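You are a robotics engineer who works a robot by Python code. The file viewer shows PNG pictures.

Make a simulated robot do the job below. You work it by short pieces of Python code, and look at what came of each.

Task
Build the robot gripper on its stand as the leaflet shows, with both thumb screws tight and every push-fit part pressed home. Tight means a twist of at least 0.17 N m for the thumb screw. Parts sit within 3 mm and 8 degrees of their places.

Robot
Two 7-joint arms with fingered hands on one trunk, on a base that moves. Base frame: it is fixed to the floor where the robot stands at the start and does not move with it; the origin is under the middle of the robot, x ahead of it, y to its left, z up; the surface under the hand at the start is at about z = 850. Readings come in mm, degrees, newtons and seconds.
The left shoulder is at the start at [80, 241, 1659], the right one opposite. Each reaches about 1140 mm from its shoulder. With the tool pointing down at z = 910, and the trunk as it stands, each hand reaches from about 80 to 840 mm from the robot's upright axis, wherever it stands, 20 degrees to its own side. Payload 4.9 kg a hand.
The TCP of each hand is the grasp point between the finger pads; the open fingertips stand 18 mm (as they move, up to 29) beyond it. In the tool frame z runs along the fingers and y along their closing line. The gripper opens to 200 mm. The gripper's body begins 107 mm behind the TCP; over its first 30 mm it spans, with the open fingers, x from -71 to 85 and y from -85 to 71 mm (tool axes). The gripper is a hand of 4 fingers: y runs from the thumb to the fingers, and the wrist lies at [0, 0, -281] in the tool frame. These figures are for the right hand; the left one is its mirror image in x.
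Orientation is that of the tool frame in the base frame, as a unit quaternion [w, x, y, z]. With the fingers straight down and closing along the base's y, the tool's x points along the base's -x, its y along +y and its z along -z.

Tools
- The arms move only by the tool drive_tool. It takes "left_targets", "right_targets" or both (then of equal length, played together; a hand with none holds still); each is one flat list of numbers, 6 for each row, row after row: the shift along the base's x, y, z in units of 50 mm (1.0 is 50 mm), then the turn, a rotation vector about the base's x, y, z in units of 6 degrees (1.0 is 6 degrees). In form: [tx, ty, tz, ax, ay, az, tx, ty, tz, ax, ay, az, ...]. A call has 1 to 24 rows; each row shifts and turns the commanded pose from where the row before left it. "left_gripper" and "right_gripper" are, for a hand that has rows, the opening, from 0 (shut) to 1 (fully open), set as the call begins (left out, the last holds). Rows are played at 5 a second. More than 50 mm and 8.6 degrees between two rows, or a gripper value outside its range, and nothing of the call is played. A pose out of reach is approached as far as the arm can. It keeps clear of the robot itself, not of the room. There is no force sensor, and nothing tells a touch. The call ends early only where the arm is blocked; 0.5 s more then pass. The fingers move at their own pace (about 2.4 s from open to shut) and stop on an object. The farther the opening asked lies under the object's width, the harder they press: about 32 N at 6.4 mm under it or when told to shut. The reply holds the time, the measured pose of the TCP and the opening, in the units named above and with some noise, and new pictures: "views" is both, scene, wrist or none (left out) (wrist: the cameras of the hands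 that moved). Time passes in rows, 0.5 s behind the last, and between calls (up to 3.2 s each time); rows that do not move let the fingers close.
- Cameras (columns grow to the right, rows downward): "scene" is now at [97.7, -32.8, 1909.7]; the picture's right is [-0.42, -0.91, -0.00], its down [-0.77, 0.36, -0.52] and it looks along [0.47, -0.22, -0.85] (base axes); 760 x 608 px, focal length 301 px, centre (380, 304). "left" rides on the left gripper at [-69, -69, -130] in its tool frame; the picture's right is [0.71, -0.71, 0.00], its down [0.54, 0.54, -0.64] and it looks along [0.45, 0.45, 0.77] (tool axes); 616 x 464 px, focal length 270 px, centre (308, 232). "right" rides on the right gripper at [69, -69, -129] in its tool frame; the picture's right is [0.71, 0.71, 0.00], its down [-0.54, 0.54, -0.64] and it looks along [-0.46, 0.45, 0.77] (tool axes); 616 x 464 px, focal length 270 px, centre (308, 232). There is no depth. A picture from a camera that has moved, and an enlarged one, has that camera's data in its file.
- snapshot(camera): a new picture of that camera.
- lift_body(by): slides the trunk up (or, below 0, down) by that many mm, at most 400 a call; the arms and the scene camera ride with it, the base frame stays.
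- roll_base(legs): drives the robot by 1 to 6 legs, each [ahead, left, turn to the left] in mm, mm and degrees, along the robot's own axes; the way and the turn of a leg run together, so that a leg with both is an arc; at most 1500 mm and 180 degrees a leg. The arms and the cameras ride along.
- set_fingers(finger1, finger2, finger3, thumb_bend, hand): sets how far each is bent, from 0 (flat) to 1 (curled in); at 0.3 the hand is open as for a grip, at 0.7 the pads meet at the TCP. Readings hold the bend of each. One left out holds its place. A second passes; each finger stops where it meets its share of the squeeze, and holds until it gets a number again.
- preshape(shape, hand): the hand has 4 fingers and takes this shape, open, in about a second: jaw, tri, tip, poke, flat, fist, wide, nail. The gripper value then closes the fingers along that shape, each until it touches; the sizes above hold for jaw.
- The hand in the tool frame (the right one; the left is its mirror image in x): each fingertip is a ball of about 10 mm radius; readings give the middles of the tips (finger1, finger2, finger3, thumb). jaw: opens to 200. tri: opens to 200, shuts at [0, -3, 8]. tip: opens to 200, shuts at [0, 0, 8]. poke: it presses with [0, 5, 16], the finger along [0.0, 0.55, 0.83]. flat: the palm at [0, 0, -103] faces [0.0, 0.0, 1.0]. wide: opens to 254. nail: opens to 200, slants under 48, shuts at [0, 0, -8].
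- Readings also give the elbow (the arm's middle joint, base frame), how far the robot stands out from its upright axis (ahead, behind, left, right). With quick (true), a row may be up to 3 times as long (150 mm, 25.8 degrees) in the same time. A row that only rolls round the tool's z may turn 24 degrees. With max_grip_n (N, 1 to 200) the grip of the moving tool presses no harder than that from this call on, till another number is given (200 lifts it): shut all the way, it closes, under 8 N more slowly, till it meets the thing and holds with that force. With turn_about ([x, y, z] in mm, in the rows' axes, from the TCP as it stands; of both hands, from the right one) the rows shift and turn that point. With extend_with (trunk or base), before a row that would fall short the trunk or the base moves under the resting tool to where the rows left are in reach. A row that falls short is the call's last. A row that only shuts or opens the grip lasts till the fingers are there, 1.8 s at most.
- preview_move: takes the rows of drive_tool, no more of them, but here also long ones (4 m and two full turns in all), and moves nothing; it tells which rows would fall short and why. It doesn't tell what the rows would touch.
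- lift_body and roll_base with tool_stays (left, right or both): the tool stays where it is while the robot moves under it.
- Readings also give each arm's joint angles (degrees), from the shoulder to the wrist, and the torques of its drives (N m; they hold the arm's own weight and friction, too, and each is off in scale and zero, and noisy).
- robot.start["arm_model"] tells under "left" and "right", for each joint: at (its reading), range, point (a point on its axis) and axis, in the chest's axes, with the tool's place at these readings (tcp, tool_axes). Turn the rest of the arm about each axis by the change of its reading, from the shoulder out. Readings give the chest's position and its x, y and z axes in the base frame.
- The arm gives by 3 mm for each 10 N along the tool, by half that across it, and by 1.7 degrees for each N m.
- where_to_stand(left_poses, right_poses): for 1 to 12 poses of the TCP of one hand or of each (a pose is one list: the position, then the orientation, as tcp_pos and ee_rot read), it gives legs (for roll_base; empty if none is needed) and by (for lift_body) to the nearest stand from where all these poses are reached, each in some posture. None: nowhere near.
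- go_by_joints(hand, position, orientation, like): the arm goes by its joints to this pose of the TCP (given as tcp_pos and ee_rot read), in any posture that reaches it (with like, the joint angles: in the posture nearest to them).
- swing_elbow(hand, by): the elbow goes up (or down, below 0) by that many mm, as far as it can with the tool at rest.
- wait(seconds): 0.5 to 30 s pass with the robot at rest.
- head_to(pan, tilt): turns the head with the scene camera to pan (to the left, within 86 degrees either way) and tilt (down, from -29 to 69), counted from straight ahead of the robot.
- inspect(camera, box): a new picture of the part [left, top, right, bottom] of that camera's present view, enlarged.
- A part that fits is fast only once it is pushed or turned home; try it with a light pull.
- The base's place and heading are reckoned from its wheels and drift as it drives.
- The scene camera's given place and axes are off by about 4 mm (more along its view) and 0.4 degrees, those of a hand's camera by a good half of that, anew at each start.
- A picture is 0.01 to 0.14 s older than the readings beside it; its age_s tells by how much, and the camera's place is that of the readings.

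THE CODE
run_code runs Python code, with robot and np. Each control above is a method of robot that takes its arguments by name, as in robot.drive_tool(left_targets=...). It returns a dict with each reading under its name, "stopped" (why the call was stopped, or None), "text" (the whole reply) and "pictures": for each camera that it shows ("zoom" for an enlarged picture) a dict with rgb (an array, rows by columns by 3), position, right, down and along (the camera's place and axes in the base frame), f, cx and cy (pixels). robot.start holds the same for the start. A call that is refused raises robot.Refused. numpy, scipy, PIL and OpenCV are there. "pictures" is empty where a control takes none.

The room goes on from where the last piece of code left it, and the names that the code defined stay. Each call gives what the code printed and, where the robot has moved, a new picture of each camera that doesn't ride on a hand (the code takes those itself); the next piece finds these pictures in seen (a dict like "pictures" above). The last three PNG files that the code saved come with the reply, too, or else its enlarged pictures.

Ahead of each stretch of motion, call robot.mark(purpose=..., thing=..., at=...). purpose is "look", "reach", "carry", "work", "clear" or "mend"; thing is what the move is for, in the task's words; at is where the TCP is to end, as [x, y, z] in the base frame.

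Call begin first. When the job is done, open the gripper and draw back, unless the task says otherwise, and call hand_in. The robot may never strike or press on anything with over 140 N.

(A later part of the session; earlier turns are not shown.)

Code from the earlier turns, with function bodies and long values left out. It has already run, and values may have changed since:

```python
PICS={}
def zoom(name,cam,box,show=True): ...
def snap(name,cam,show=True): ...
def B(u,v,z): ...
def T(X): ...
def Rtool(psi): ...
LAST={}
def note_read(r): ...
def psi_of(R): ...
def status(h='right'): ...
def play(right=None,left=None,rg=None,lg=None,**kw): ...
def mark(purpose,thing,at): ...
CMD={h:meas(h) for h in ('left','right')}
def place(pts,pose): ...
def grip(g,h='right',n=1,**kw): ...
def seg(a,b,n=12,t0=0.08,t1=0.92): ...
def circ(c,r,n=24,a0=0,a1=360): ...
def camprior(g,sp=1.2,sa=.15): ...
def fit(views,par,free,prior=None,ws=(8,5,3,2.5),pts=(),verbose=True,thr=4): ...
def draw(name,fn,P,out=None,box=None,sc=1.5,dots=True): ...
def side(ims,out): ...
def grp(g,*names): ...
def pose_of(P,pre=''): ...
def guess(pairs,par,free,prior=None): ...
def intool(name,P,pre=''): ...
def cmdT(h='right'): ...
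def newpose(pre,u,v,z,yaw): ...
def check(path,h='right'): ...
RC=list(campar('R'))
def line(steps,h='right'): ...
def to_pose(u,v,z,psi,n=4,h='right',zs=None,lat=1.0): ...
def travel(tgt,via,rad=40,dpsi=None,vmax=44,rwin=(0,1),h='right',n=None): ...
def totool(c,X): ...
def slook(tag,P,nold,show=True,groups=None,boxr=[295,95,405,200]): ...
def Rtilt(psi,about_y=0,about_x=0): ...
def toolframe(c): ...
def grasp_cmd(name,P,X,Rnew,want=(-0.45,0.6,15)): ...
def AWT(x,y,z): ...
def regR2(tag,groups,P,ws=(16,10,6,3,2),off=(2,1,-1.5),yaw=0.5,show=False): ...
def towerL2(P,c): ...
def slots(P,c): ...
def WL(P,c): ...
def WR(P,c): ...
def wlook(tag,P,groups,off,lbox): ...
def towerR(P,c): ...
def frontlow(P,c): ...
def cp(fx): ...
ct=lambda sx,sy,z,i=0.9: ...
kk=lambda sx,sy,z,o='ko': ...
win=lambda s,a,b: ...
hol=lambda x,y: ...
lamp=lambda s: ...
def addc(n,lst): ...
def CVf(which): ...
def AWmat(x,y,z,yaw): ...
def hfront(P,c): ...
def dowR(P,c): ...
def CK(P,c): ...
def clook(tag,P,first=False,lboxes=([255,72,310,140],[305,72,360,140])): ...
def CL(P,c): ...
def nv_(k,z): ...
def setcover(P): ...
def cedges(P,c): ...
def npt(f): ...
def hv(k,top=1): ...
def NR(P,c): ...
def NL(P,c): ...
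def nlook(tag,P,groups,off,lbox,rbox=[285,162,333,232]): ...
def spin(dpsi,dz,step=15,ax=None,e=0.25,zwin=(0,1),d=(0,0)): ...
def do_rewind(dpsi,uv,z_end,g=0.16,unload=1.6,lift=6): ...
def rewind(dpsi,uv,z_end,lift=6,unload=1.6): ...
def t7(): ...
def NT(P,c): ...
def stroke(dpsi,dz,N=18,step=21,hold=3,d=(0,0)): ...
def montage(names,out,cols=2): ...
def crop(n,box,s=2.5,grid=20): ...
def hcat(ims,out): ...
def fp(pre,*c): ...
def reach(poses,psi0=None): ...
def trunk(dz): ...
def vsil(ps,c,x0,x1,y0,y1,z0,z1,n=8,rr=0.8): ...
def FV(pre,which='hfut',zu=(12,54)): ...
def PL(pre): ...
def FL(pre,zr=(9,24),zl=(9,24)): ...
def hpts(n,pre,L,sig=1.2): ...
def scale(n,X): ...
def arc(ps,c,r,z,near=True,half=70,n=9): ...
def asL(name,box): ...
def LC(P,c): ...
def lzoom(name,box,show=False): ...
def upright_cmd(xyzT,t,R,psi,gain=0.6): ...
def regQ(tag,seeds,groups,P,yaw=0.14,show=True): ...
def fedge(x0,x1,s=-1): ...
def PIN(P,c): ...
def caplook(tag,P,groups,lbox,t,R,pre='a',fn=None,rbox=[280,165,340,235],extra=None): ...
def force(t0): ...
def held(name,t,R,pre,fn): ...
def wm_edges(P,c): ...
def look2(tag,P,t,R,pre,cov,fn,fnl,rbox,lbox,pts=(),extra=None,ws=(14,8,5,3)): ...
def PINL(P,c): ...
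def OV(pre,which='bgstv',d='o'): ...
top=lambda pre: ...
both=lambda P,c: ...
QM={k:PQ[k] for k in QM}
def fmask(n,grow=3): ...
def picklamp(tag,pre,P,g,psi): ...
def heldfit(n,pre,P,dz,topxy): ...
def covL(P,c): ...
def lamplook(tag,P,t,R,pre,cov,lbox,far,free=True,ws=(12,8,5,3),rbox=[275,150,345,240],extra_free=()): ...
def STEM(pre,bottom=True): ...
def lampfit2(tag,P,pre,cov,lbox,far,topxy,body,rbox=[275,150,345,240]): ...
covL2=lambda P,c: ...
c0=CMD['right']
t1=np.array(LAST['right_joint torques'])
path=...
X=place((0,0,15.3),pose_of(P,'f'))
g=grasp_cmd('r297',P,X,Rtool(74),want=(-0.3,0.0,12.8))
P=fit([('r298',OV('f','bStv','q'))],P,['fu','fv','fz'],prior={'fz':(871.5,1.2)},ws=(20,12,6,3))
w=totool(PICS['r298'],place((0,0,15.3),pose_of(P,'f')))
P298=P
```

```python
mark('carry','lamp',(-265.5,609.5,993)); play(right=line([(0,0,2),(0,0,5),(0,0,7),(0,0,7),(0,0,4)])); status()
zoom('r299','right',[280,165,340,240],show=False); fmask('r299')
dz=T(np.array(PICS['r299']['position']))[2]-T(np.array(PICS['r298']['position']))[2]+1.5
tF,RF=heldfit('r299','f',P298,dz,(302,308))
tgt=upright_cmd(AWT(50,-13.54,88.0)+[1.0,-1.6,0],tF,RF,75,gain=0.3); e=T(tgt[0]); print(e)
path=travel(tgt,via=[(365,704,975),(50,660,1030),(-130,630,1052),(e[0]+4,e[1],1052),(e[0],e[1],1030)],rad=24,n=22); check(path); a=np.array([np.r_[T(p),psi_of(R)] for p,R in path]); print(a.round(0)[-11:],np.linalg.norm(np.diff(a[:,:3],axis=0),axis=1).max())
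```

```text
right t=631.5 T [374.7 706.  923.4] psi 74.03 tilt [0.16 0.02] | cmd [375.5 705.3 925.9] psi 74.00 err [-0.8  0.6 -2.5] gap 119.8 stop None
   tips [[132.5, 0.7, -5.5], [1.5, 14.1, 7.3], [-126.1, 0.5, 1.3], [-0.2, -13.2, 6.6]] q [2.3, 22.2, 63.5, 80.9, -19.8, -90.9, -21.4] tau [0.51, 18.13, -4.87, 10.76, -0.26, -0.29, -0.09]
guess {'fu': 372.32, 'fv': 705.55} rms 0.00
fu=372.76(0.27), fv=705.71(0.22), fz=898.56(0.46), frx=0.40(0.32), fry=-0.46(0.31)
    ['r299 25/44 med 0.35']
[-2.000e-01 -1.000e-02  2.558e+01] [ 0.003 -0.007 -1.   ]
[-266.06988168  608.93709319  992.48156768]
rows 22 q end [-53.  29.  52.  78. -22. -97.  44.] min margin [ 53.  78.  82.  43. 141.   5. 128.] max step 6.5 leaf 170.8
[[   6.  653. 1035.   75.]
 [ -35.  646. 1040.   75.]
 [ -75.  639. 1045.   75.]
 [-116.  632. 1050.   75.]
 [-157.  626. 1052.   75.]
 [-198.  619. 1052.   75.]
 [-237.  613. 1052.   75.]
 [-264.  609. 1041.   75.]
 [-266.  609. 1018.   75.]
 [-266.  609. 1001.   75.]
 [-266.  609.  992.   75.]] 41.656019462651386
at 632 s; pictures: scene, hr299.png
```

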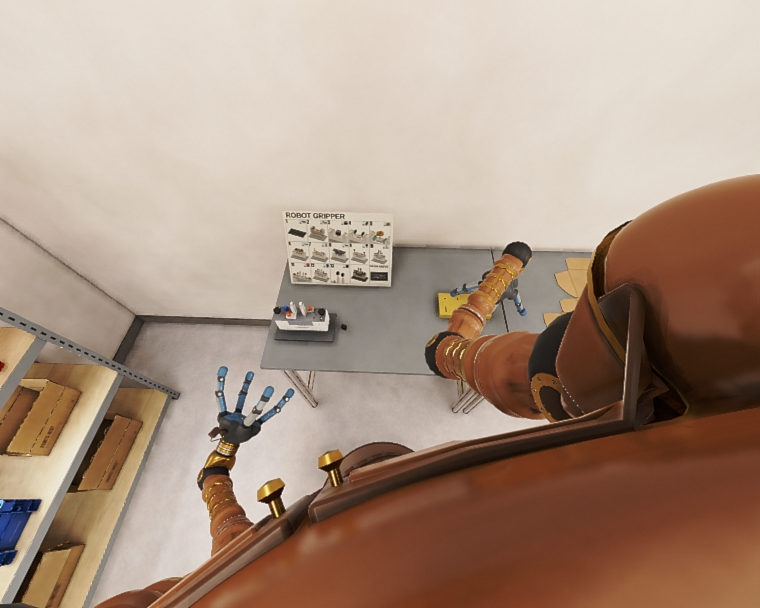

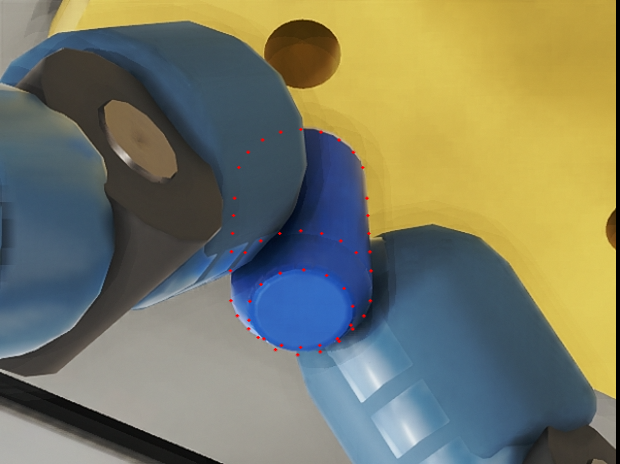

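```python
print(LAST['right_bend'])
r=robot.set_fingers(finger1=0,hand='right'); note_read(r); status(); print(LAST['right_bend']); zoom('r300','right',[280,165,340,240])
```

```text
[0.14, 0.69, 0.18, 0.68]
right t=632.4 T [374.8 705.9 923.2] psi 74.03 tilt [0.16 0.02] | cmd [375.5 705.3 925.9] psi 74.00 err [-0.7  0.6 -2.7] gap 126.9 stop None
   tips [[140.2, -0.9, -10.1], [1.5, 14.1, 7.3], [-126.1, 0.5, 1.3], [-0.2, -13.2, 6.6]] q [2.4, 22.3, 63.5, 80.9, -19.8, -90.9, -21.4] tau [-0.09, 17.82, -4.63, 11.0, -0.18, -0.19, -0.03]
[0.01, 0.69, 0.18, 0.68]
at 632 s; pictures: scene, r300.png
```

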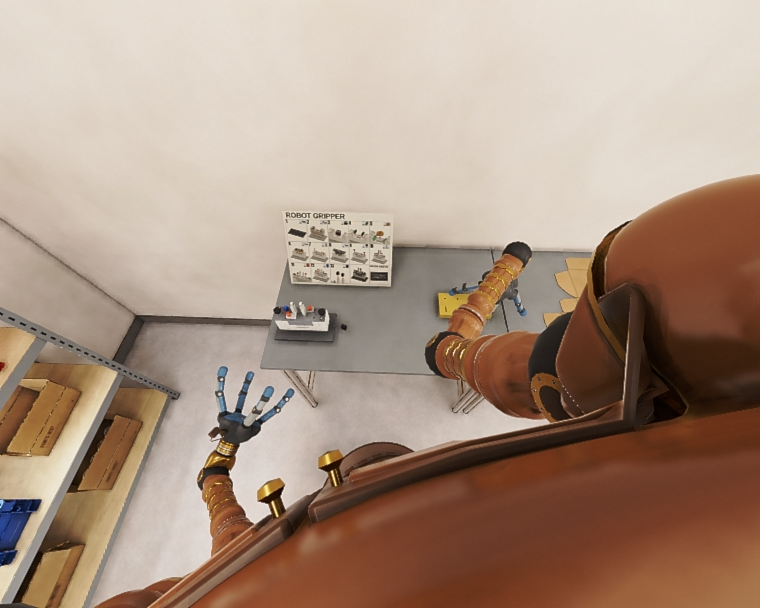

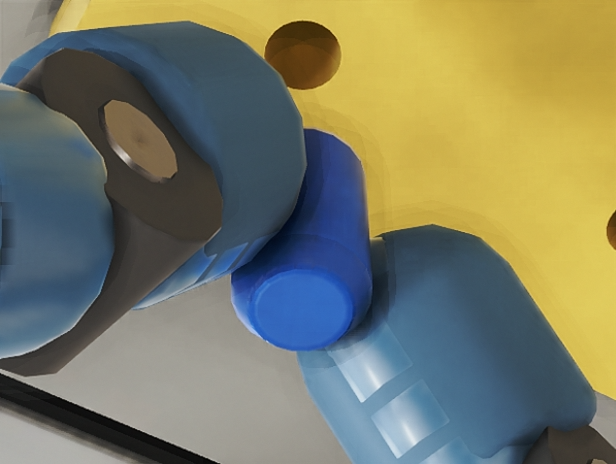

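```python
play(right=path); status()
snap('r301','right'); zoom('r301z','right',[275,150,345,240]); lzoom('l301',[322,112,372,162],show=True)
```

```text
right t=637.9 T [-266.7  609.9  989.7] psi 74.80 tilt [-0.14 -0.18] | cmd [-266.1  608.9  992.5] psi 75.00 err [-0.7  0.9 -2.8] gap 126.9 stop None
   tips [[140.2, -0.9, -10.1], [1.3, 12.6, 7.9], [-126.7, 0.1, 1.9], [-0.2, -13.2, 6.6]] q [-53.5, 28.6, 52.6, 78.9, -22.2, -96.6, 44.1] tau [-0.13, 22.6, -5.26, 11.19, -0.02, -0.11, -0.07]
    left shift [ 2.52 -0.54  1.  ]
at 638 s; pictures: scene, r301.png, r301z.png, l301.png
```

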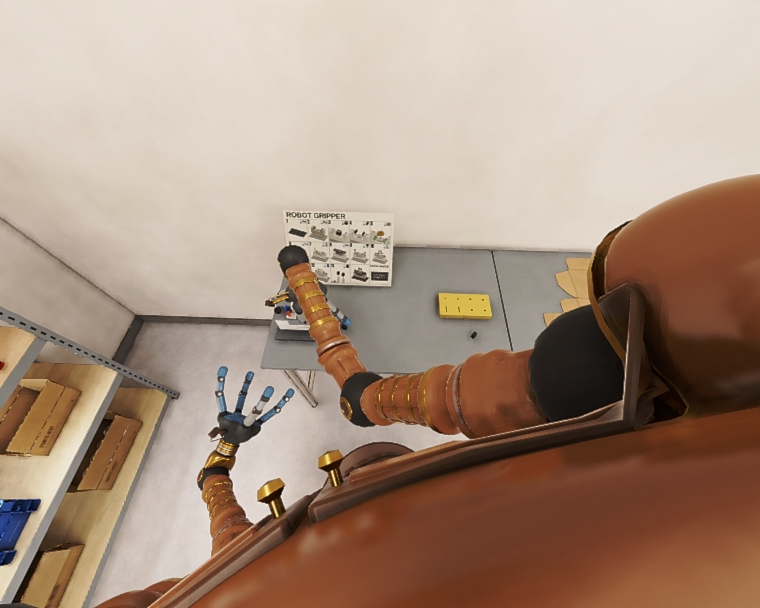

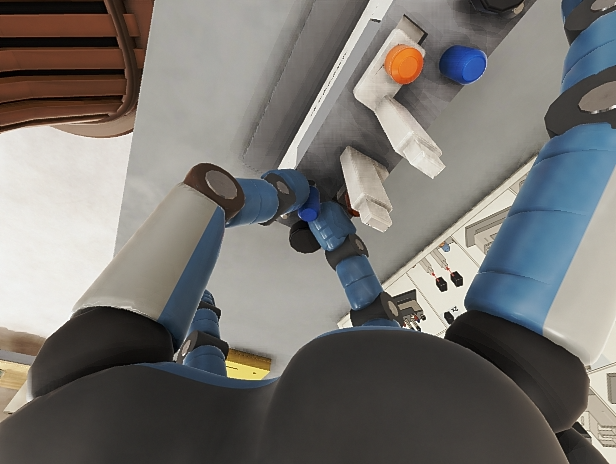

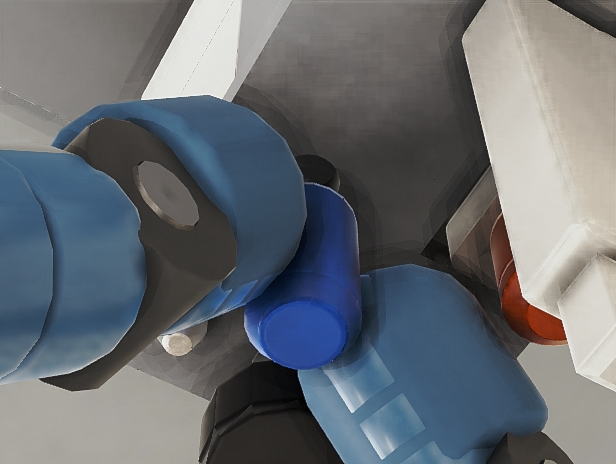

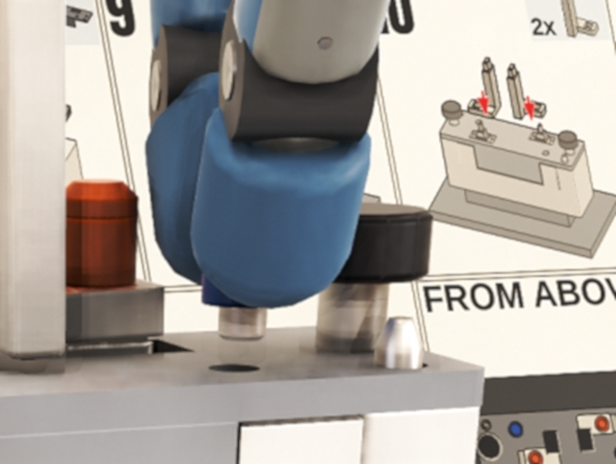

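```python
import inspect as _i
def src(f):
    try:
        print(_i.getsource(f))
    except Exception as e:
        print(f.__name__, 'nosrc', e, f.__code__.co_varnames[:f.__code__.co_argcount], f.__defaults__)
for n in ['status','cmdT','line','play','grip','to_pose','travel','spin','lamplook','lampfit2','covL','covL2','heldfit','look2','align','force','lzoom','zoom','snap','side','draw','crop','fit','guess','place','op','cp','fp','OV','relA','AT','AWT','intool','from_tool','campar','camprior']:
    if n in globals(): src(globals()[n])
print(cmdT())
```

```text
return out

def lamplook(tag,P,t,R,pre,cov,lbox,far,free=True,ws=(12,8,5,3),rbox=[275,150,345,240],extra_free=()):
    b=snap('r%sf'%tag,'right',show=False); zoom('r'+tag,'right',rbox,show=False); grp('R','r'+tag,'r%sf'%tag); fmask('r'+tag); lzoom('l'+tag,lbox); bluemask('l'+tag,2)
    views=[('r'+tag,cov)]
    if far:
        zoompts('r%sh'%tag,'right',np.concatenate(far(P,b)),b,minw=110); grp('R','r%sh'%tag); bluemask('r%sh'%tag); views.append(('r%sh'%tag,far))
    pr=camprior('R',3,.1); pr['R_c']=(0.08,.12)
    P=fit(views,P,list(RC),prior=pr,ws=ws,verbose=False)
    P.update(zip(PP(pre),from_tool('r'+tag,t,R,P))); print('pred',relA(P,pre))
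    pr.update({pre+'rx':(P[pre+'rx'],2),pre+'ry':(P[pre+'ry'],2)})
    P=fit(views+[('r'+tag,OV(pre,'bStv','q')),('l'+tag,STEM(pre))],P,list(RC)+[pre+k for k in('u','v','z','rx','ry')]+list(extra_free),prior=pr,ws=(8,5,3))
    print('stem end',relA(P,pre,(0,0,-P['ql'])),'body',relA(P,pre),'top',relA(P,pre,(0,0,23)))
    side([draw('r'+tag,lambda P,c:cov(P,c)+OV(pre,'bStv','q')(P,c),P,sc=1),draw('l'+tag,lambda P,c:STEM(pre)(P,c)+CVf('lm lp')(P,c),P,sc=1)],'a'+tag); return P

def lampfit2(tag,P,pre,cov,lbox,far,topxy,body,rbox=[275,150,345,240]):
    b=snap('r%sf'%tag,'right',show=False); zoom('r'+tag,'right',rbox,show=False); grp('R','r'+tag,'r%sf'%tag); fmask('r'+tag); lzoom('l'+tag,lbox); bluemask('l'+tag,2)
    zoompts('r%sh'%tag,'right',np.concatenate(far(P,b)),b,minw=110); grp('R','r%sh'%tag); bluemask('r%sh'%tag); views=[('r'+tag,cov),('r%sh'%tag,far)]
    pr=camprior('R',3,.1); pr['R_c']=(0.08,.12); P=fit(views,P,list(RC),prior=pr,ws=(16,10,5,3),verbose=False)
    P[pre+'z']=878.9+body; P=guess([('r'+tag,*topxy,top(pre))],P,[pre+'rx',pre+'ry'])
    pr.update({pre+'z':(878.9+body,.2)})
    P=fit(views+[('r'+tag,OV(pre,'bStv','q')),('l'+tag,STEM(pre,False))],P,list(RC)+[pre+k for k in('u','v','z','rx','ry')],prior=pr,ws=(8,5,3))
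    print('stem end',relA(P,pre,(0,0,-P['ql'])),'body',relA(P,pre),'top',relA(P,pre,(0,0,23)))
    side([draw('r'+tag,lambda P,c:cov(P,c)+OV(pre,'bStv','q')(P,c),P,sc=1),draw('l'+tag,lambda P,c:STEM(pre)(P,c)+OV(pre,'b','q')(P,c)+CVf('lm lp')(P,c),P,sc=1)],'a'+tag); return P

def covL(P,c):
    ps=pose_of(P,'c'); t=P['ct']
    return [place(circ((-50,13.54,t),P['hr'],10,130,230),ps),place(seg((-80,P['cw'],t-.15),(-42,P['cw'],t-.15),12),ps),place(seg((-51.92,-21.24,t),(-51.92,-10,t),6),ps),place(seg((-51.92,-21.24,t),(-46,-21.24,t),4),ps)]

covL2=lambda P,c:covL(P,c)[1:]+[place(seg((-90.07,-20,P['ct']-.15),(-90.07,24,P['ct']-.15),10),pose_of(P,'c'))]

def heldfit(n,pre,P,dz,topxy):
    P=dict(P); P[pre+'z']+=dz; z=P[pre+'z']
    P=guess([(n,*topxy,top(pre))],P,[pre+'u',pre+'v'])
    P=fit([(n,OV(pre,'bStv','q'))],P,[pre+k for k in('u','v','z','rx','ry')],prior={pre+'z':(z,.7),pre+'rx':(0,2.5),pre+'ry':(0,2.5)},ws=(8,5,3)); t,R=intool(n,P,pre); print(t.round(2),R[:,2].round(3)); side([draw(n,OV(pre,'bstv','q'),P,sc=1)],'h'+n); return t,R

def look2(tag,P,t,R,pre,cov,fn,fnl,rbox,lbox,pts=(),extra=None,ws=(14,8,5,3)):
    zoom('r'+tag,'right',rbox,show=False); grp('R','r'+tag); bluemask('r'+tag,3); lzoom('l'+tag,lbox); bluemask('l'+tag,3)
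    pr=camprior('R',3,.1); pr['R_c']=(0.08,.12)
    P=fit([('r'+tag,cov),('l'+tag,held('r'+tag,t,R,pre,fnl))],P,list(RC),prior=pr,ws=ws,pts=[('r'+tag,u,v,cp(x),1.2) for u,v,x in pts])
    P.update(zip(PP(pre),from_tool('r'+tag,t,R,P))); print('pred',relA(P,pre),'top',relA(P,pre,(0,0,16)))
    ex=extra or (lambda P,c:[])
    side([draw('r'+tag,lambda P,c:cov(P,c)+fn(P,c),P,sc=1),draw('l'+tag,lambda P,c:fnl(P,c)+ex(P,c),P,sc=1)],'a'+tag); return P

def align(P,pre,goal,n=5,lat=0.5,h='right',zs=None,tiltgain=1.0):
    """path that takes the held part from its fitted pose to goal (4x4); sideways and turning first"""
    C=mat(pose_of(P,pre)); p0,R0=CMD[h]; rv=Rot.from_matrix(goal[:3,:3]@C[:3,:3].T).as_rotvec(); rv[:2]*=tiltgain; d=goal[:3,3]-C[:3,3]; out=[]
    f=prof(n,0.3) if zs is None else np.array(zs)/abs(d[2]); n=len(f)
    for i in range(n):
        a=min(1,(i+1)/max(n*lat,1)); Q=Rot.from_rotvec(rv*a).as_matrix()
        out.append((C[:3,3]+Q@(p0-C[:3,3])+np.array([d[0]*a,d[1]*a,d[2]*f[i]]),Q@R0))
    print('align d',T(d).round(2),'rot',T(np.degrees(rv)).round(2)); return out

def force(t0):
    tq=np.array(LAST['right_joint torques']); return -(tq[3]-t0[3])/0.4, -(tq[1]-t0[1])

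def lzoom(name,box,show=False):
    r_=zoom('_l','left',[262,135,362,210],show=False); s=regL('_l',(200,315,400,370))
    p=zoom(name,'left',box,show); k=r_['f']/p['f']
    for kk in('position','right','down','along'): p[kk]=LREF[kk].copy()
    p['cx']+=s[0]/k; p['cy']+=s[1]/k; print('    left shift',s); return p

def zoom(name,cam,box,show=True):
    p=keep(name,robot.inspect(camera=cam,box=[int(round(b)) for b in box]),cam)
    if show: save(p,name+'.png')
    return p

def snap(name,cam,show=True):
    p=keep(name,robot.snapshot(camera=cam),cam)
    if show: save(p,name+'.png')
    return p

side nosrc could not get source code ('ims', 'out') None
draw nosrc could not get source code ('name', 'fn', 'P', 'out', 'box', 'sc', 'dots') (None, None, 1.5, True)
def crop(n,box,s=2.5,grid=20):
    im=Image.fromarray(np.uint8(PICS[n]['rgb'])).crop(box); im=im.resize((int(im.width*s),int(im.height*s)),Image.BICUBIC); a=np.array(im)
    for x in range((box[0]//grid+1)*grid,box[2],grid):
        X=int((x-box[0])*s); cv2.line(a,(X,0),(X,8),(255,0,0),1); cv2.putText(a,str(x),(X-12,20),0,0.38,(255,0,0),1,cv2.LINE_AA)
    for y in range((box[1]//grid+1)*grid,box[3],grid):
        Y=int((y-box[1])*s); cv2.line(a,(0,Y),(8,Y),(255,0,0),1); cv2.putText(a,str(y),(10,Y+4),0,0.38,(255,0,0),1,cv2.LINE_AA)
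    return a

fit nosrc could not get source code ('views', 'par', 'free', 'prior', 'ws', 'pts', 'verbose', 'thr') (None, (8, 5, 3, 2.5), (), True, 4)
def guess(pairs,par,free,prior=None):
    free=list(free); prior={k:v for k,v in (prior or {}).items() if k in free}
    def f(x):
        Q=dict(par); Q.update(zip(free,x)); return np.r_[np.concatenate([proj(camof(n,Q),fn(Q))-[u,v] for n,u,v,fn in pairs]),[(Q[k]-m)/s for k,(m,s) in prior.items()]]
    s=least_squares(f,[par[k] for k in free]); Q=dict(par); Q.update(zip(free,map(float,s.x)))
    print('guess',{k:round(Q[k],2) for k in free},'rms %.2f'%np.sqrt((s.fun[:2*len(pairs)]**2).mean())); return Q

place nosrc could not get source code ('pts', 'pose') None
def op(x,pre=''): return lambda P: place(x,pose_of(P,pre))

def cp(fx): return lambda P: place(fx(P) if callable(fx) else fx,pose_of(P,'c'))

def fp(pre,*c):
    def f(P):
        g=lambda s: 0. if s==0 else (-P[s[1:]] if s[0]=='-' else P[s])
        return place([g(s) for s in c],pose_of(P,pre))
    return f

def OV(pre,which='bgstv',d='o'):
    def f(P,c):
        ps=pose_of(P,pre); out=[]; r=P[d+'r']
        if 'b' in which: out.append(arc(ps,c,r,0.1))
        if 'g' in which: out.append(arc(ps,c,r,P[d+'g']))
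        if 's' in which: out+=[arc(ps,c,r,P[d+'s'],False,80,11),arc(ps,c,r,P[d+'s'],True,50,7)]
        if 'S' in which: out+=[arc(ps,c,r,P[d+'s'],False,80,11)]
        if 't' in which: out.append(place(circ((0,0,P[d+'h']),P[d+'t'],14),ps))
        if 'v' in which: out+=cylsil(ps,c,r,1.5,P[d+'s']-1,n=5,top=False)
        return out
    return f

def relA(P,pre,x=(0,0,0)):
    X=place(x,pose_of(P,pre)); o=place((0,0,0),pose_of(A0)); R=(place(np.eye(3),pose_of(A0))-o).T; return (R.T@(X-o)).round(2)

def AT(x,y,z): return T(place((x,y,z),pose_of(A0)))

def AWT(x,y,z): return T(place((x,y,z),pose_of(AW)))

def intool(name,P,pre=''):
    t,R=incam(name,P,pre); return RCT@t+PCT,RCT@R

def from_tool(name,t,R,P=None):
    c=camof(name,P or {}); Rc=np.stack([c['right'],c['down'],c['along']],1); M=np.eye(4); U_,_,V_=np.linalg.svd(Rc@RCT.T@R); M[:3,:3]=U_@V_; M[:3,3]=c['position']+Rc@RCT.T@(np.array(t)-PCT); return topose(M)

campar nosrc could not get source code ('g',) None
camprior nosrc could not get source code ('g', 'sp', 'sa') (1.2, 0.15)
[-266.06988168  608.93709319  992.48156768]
at 638 s; pictures: none, as the robot has not moved
```

```python
snap('r302f','right'); lzoom('l302a',[240,70,385,180],show=True); zoom('r302','right',[275,150,345,240])
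```

```text
left shift [ 2.51 -0.54  1.  ]
at 638 s; pictures: r302f.png, l302a.png, r302.png
```

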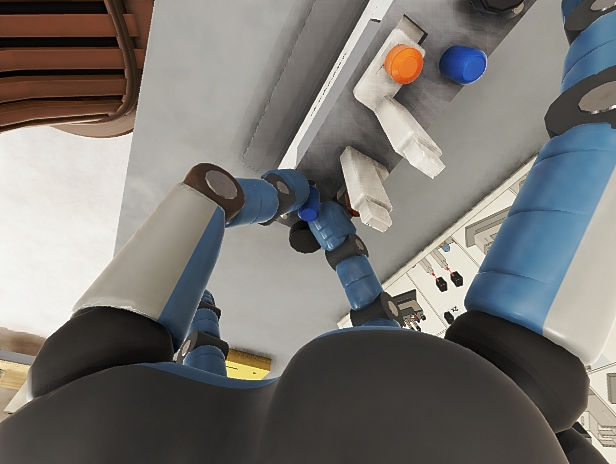

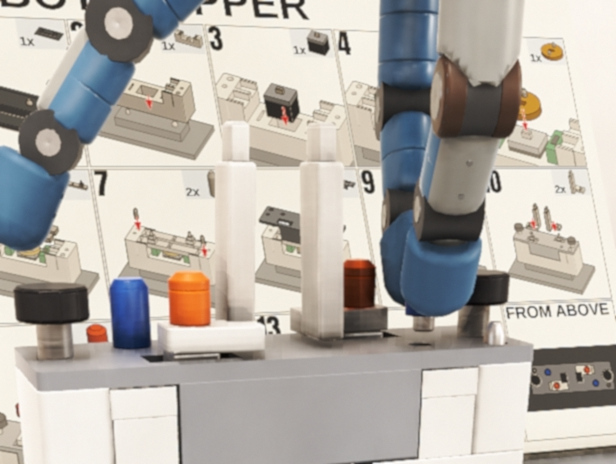

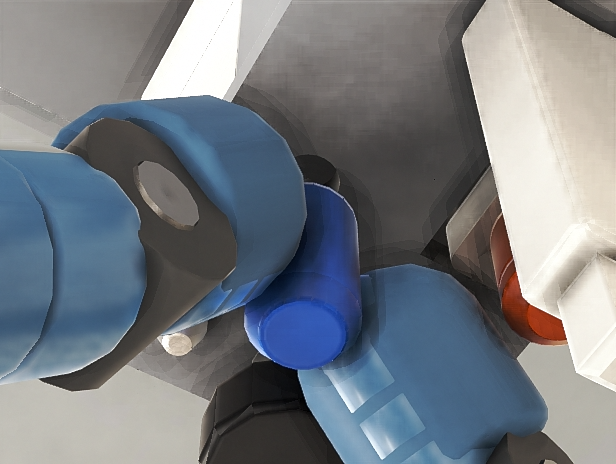

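```python
print({k:round(v,2) for k,v in P298.items() if k[0] in 'cFqR' or k in('hr','hx','hy','wx','wy','wa','wb')})
print(tF,RF)
P=setcover(P298)
def covR(P,c):
    ps=pose_of(P,'c'); t=P['ct']
    return [place(circ((50,-13.54,t),P['hr'],10,160,260),ps),place(seg((22,-P['cw'],t-.15),(42,-P['cw'],t-.15),12),ps)]
def farR(P,c):
    ps=pose_of(P,'c'); t=P['ct']
    return [place(seg((-51.92,-21.24,t),(-51.92,-10,t),6),ps),place(seg((-51.92,-21.24,t),(-46,-21.24,t),4),ps),place(seg((-60,-P['cw'],t-.15),(-20,-P['cw'],t-.15),12),ps),place(seg((-60,P['cw'],t-.15),(-30,P['cw'],t-.15),12),ps)]
grp('R','r302','r302f')
for k in RC: P[k]=0
side([draw('r302',covR,P,sc=1),draw('r302f',lambda P,c:farR(P,c)+covR(P,c),P,sc=1)],'a302')
```

```text
{'qr': 7.0, 'qs': 19.26, 'qh': 23.01, 'qt': 5.08, 'qa': 3.9, 'ql': 5.55}
[-1.97687436e-01 -1.48538073e-02  2.55814874e+01] [[-0.96078586  0.27653193  0.00309469]
 [ 0.27618378  0.96088147 -0.00722227]
 [-0.00472467 -0.00595105 -1.00003225]]
at 638 s; pictures: a302.png
```

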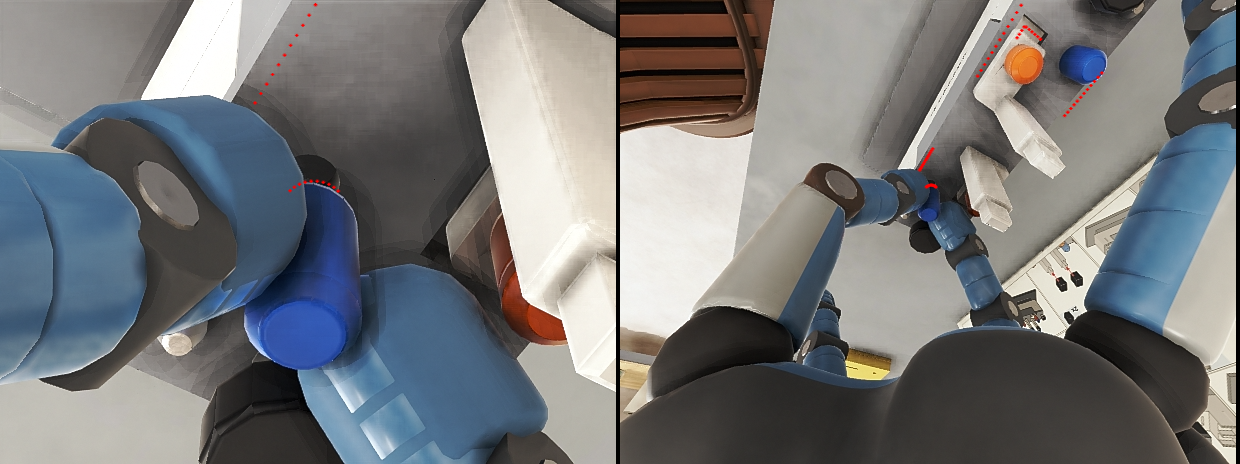

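```python
print(RC)
P.update(newpose('F',-266,608,960,0)) if 'Fu' not in P else None
P=guess([('r302',308,154,cp(lambda P:(50+P['hr']*np.cos(np.radians(210)),-13.54+P['hr']*np.sin(np.radians(210)),P['ct']))),('r302f',405,14,cp(lambda P:(-51.92,-21.24,P['ct'])))],P,list(RC),prior=camprior('R',3,.1))
side([draw('r302',covR,P,sc=1),draw('r302f',lambda P,c:farR(P,c)+covR(P,c),P,sc=1)],'a302')
```

```text
['R_x', 'R_y', 'R_z', 'R_a', 'R_b', 'R_c']
guess {'R_x': 1.11, 'R_y': -4.24, 'R_z': -0.44, 'R_a': -0.01, 'R_b': -0.01, 'R_c': -0.02} rms 0.28
at 638 s; pictures: a302.png
```

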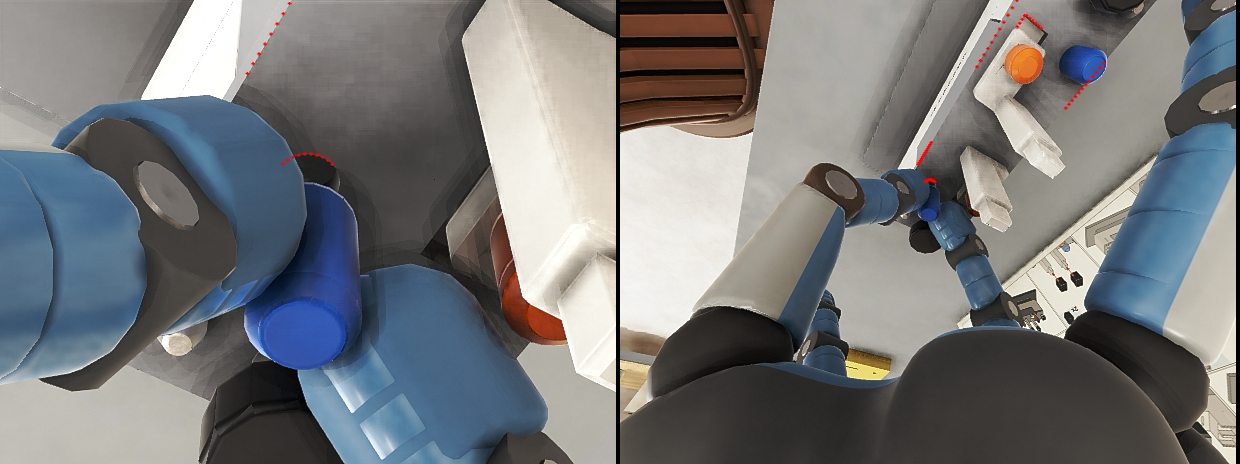

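```python
def covR(P,c):
    ps=pose_of(P,'c'); t=P['ct']
    return [place(circ((50,-13.54,t),P['hr'],12,110,225),ps),place(seg((22,-P['cw'],t-.15),(42,-P['cw'],t-.15),12),ps)]
side([draw('r302',covR,P,sc=1)],'t0')
def farR(P,c):
    ps=pose_of(P,'c'); t=P['ct']
    return [place(seg((-51.92,-21.24,t),(-51.92,-10,t),6),ps),place(seg((-51.92,-21.24,t),(-46,-21.24,t),4),ps),place(seg((-55,-P['cw'],t-.15),(-25,-P['cw'],t-.15),12),ps)]
P302=lamplook('302',P,tF,RF,'F',covR,[322,112,372,162],farR)
```

```text
left shift [ 2.54 -0.53  1.  ]
pred [ 51.37 -13.69  85.15]
R_x=1.38(0.30), R_y=-4.31(0.30), R_z=-0.44(0.16), R_a=0.05(0.10), R_b=-0.04(0.10), R_c=-0.28(0.05), Fu=-266.22(0.10), Fv=611.45(0.16), Fz=964.48(0.07), Frx=0.18(0.40), Fry=0.39(0.31)
    ['r302 20/24 med 0.21', 'r302h 13/22 med 0.10', 'r302 30/44 med 0.68', 'l302 17/17 med 0.14']
stem end [ 50.83 -13.81  80.03] body [ 50.87 -13.83  85.58] top [ 51.02 -13.9  108.58]
at 638 s; pictures: t0.png, a302.png
```

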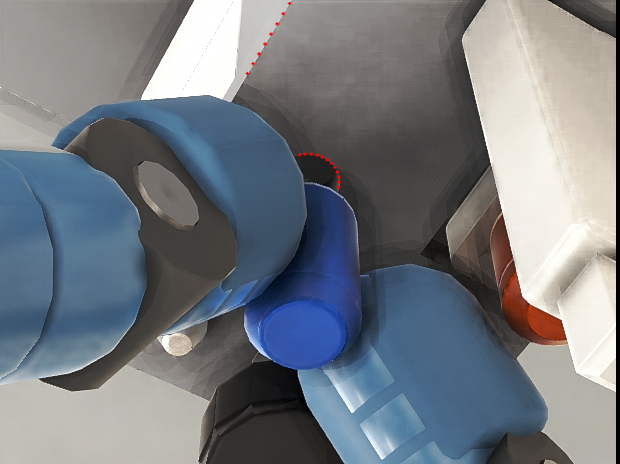

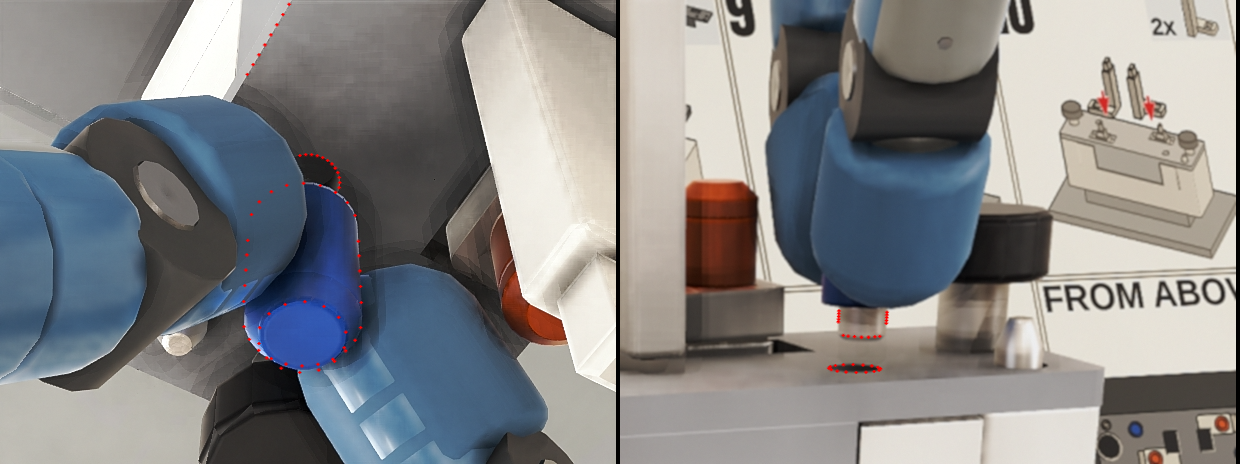

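```python
mark('carry','lamp',(-266.8,609.2,988.1))
r=play(right=line([(-0.4,0.15,-2.2),(-0.3,0.1,-1.5),(0,0,-0.7)])); status()
P=dict(P302); 
tF2,RF2=intool('r302',P302,'F'); print(tF2)
P303=lamplook('303',P,tF2,RF2,'F',covR,[322,112,372,162],farR); print(t7())
```

```text
right t=638.8 T [-268.4  609.5  986.3] psi 74.80 tilt [-0.14 -0.18] | cmd [-266.8  609.2  988.1] psi 75.00 err [-1.6  0.3 -1.8] gap 126.9 stop None
   tips [[140.2, -0.9, -10.1], [1.3, 12.6, 7.9], [-126.7, 0.1, 1.9], [-0.2, -13.2, 6.6]] q [-53.3, 28.7, 52.5, 78.1, -22.3, -96.1, 44.2] tau [0.53, 23.15, -5.51, 10.65, -0.21, 0.04, -0.04]
[ 0.29061582 -0.29809531 25.1863618 ]
    left shift [2.19 0.23 1.  ]
pred [ 49.49 -13.34  80.61]
R_x=0.41(0.29), R_y=-3.84(0.29), R_z=-2.38(0.19), R_a=0.03(0.10), R_b=-0.02(0.10), R_c=-0.18(0.04), Fu=-266.96(0.12), Fv=612.27(0.17), Fz=958.87(0.07), Frx=0.16(0.43), Fry=0.00(0.38)
    ['r303 15/24 med 0.12', 'r303h 14/22 med 0.06', 'r303 29/44 med 0.72', 'l303 15/17 med 0.33']
stem end [ 50.13 -13.    74.42] body [ 50.13 -13.01  79.97] top [ 50.13 -13.08 102.97]
-0.04
at 639 s; pictures: scene, a303.png
```

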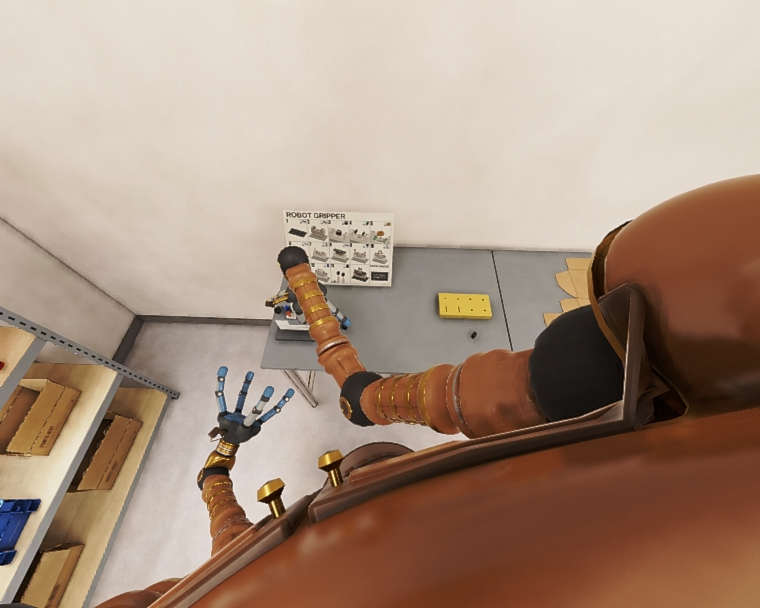

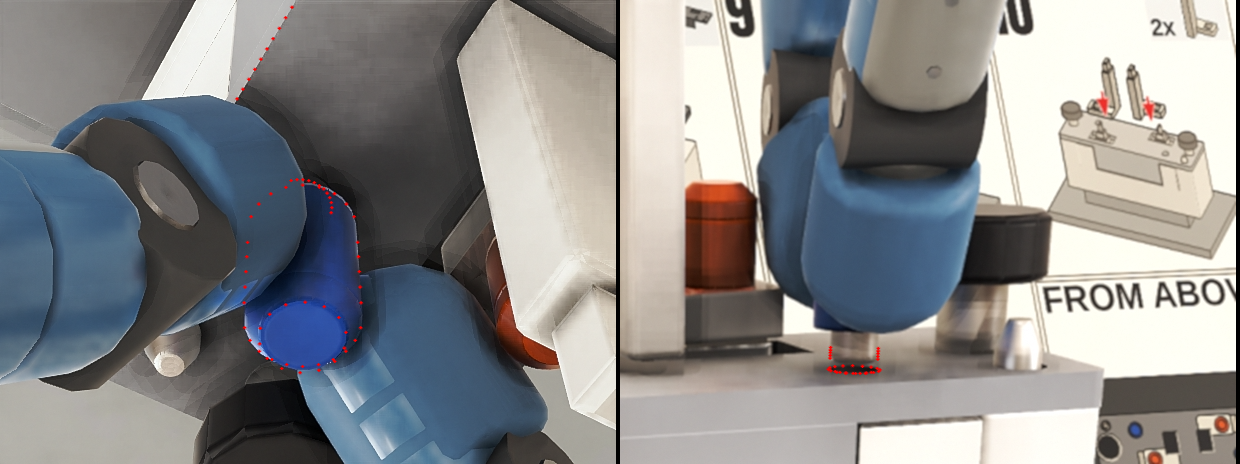

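```python
lzoom('l303b',[330,138,358,159],show=True)
t0=np.array(LAST['right_joint torques']); print(t0)
```

```text
left shift [2.19 0.23 1.  ]
[ 0.53 23.15 -5.51 10.65 -0.21  0.04 -0.04]
at 639 s; pictures: l303b.png
```

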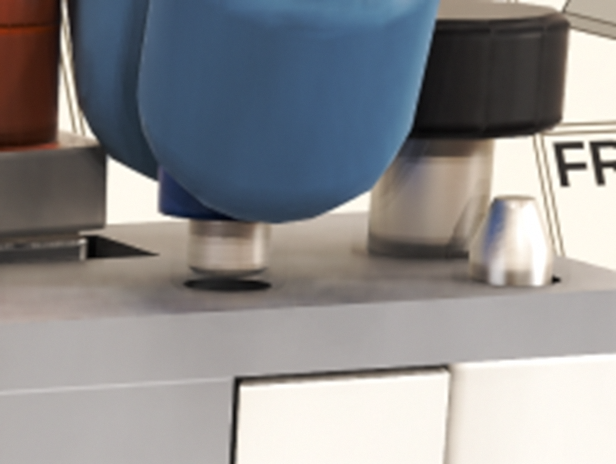

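```python
mark('work','lamp',(-266.6,609.2,984))
r=play(right=line([(0,0,-1.4),(0.1,0,-1.4),(0.1,0,-1.2)])); status(); print(force(t0))
lzoom('l304b',[330,138,358,159],show=True); zoom('r304','right',[275,150,345,240])
```

```text
right t=639.7 T [-268.   610.2  983.3] psi 74.80 tilt [-0.22 -0.27] | cmd [-266.6  609.2  984.1] psi 75.00 err [-1.5  1.  -0.8] gap 126.9 stop None
   tips [[140.2, -0.9, -10.1], [2.5, 12.5, 7.1], [-126.7, 0.1, 1.9], [-0.2, -13.2, 6.6]] q [-53.1, 28.8, 52.5, 77.6, -22.2, -95.7, 44.2] tau [1.13, 21.39, -4.72, 9.41, -0.32, 0.26, 0.01]
(np.float64(3.1000000000000005), np.float64(1.759999999999998))
    left shift [1.65 0.02 1.  ]
at 640 s; pictures: scene, l304b.png, r304.png
```

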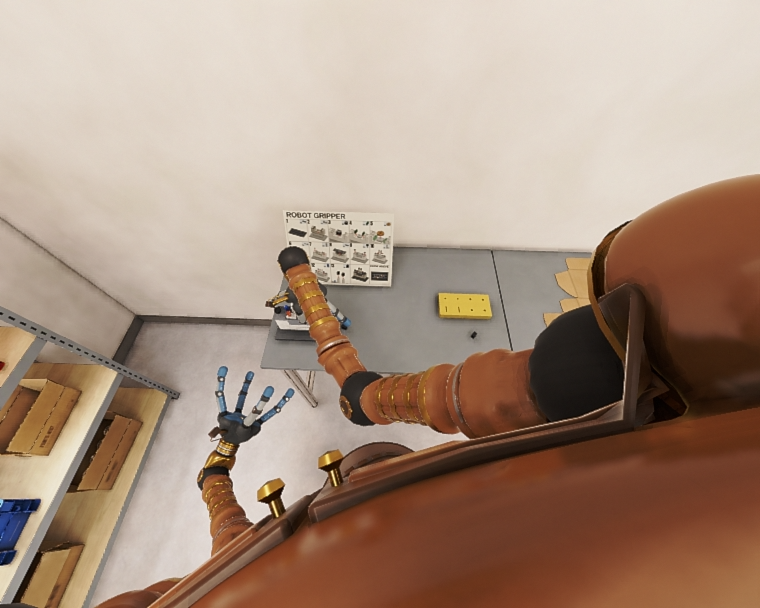

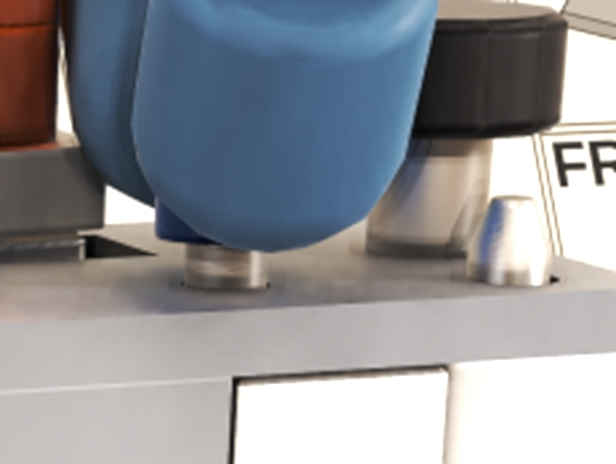

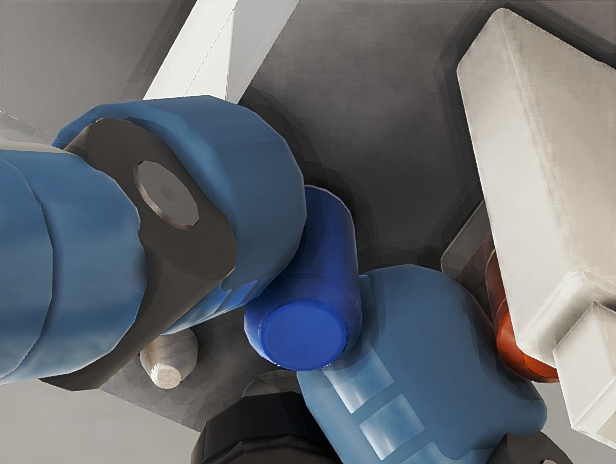

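```python
r=play(right=line([(0.2,-0.1,-1.4),(0.2,-0.1,-1.4),(0.1,0,-1.0)])); status(); print(force(t0))
lzoom('l305b',[330,138,358,159],show=True); zoom('r305','right',[275,150,345,240])
```

```text
right t=640.5 T [-267.8  609.5  981.5] psi 74.80 tilt [-0.31 -0.19] | cmd [-266.1  609.   980.3] psi 75.00 err [-1.7  0.5  1.2] gap 126.9 stop None
   tips [[140.2, -0.9, -10.1], [2.5, 12.5, 7.1], [-126.7, 0.1, 1.9], [-0.2, -13.2, 6.6]] q [-53.1, 28.6, 52.5, 77.5, -22.1, -95.3, 44.3] tau [-0.22, 18.98, -3.73, 8.04, -0.02, 0.0, 0.01]
(np.float64(6.525000000000003), np.float64(4.169999999999998))
    left shift [1.58 0.13 1.  ]
at 640 s; pictures: scene, l305b.png, r305.png
```

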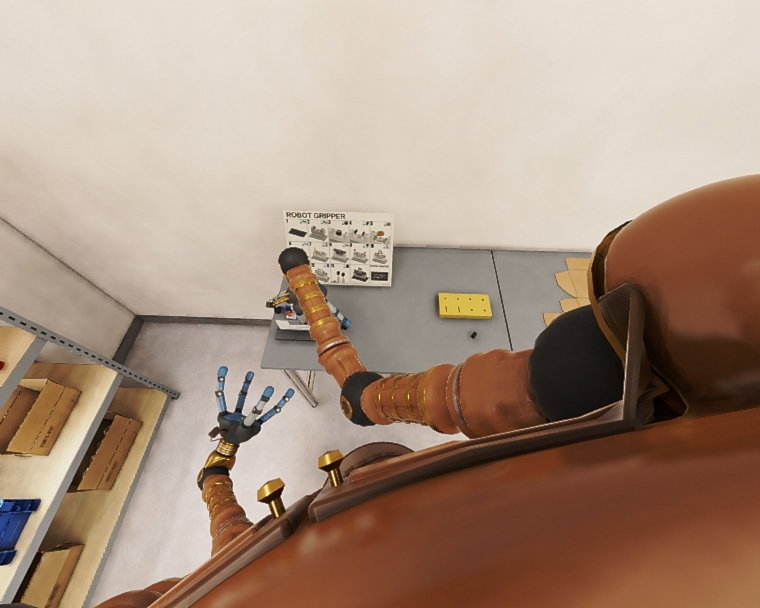

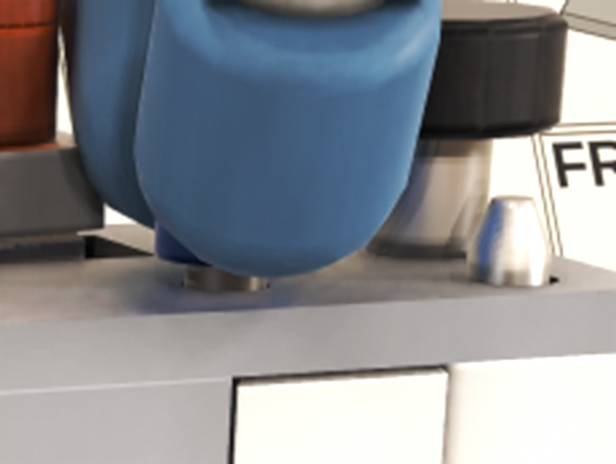

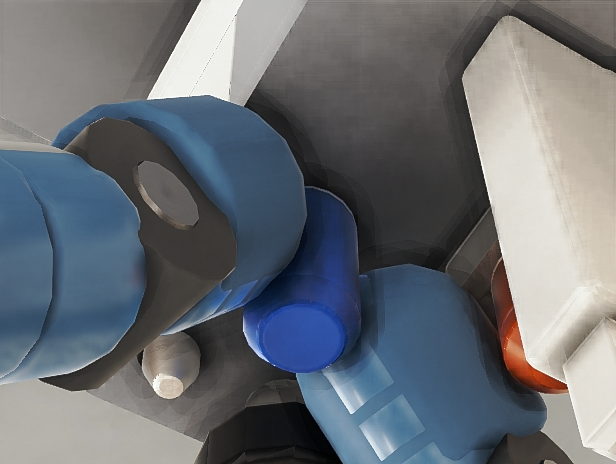

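```python
mark('work','lamp',(-266.3,609.2,1010))
r=play(right=line([(-0.2,0.1,2.2)]))
r=play(right=line([(0,0,0.3),(0,0,0.2)]),rg=0.105); status()
r=play(right=line([(0,0,4),(0,0,8),(0,0,8),(0,0,4,6),(0,0,2,8),(0,0,1,8),(0,0,0,8)])); status()
t0=np.array(LAST['right_joint torques'])
lzoom('l306',[322,112,372,162],show=True); zoom('r306','right',[275,150,345,240])
```

```text
right t=642.5 T [-266.3  610.   980.7] psi 74.80 tilt [-0.14 -0.18] | cmd [-266.3  609.1  983. ] psi 75.00 err [ 0.   0.9 -2.3] gap 20.8 stop None
   tips [[145.4, 0.4, -13.0], [-0.2, 19.5, 8.3], [-144.4, -0.1, -12.4], [0.3, -20.3, 8.0]] q [-53.1, 28.6, 52.4, 77.6, -22.1, -95.4, 44.2] tau [0.1, 23.23, -5.22, 10.84, -0.12, -0.19, -0.04]
right t=644.3 T [-267.8  610.9 1008.2] psi 104.82 tilt [ 0.1  -0.05] | cmd [-266.3  609.1 1010. ] psi 105.00 err [-1.6  1.8 -1.8] gap 21.7 stop None
   tips [[146.5, -0.6, -14.1], [-0.2, 19.5, 8.3], [-143.6, -0.1, -10.6], [0.1, -20.8, 7.1]] q [-50.1, 27.2, 45.9, 80.7, -19.6, -99.7, 16.2] tau [-0.55, 22.98, -4.2, 11.35, -0.04, -0.21, 0.0]
    left shift [ 2.2  -0.27  1.  ]
at 644 s; pictures: scene, l306.png, r306.png
```

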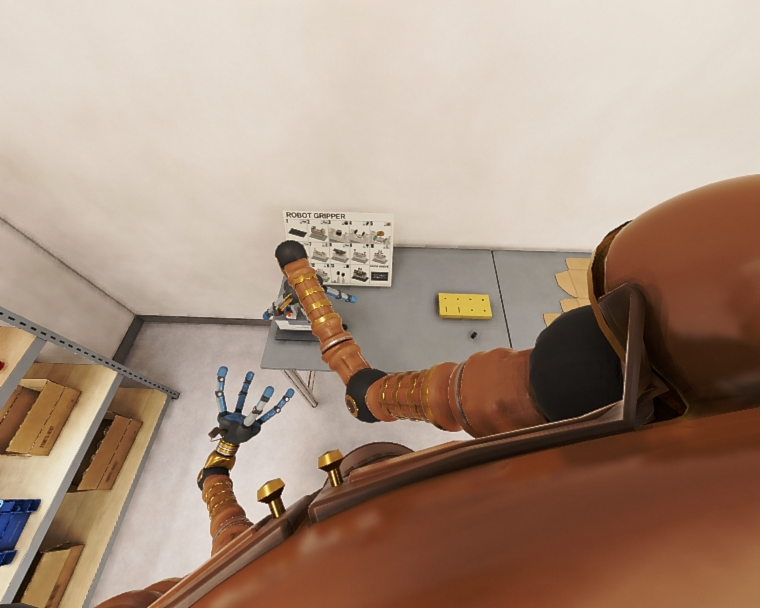

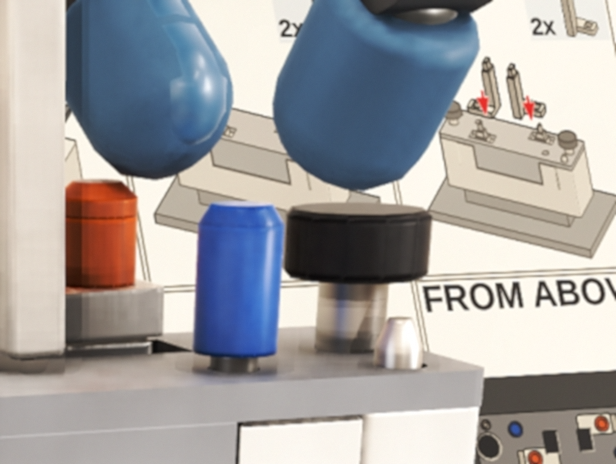

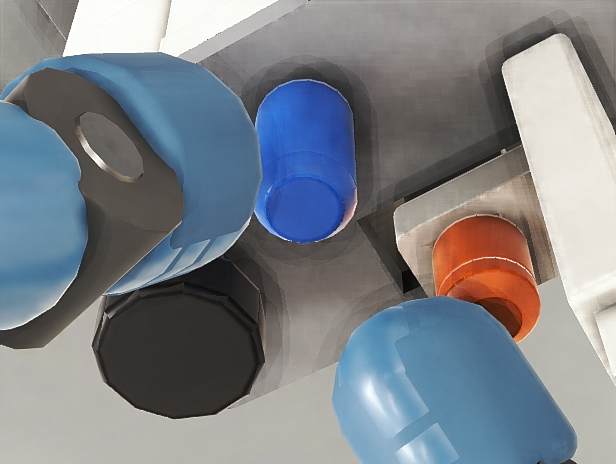

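```python
grp('R','r306'); fmask('r306')
P=dict(P303); P['Fz']=878.9+77.2; P['Frx']=P['Fry']=0
t,R=heldfit('r306','F',P,0,(304,207))
print('top in tool',(t+R@np.array([0,0,23])).round(2))
```

```text
guess {'Fu': -267.12, 'Fv': 610.07} rms 0.00
Fu=-266.80(0.13), Fv=610.70(0.23), Fz=955.97(0.48), Frx=-0.23(0.28), Fry=0.15(0.28)
    ['r306 38/44 med 0.53']
[ 1.91 -1.63 49.52] [-0.005  0.002 -1.   ]
top in tool [ 1.78 -1.58 26.52]
at 644 s; pictures: hr306.png
```

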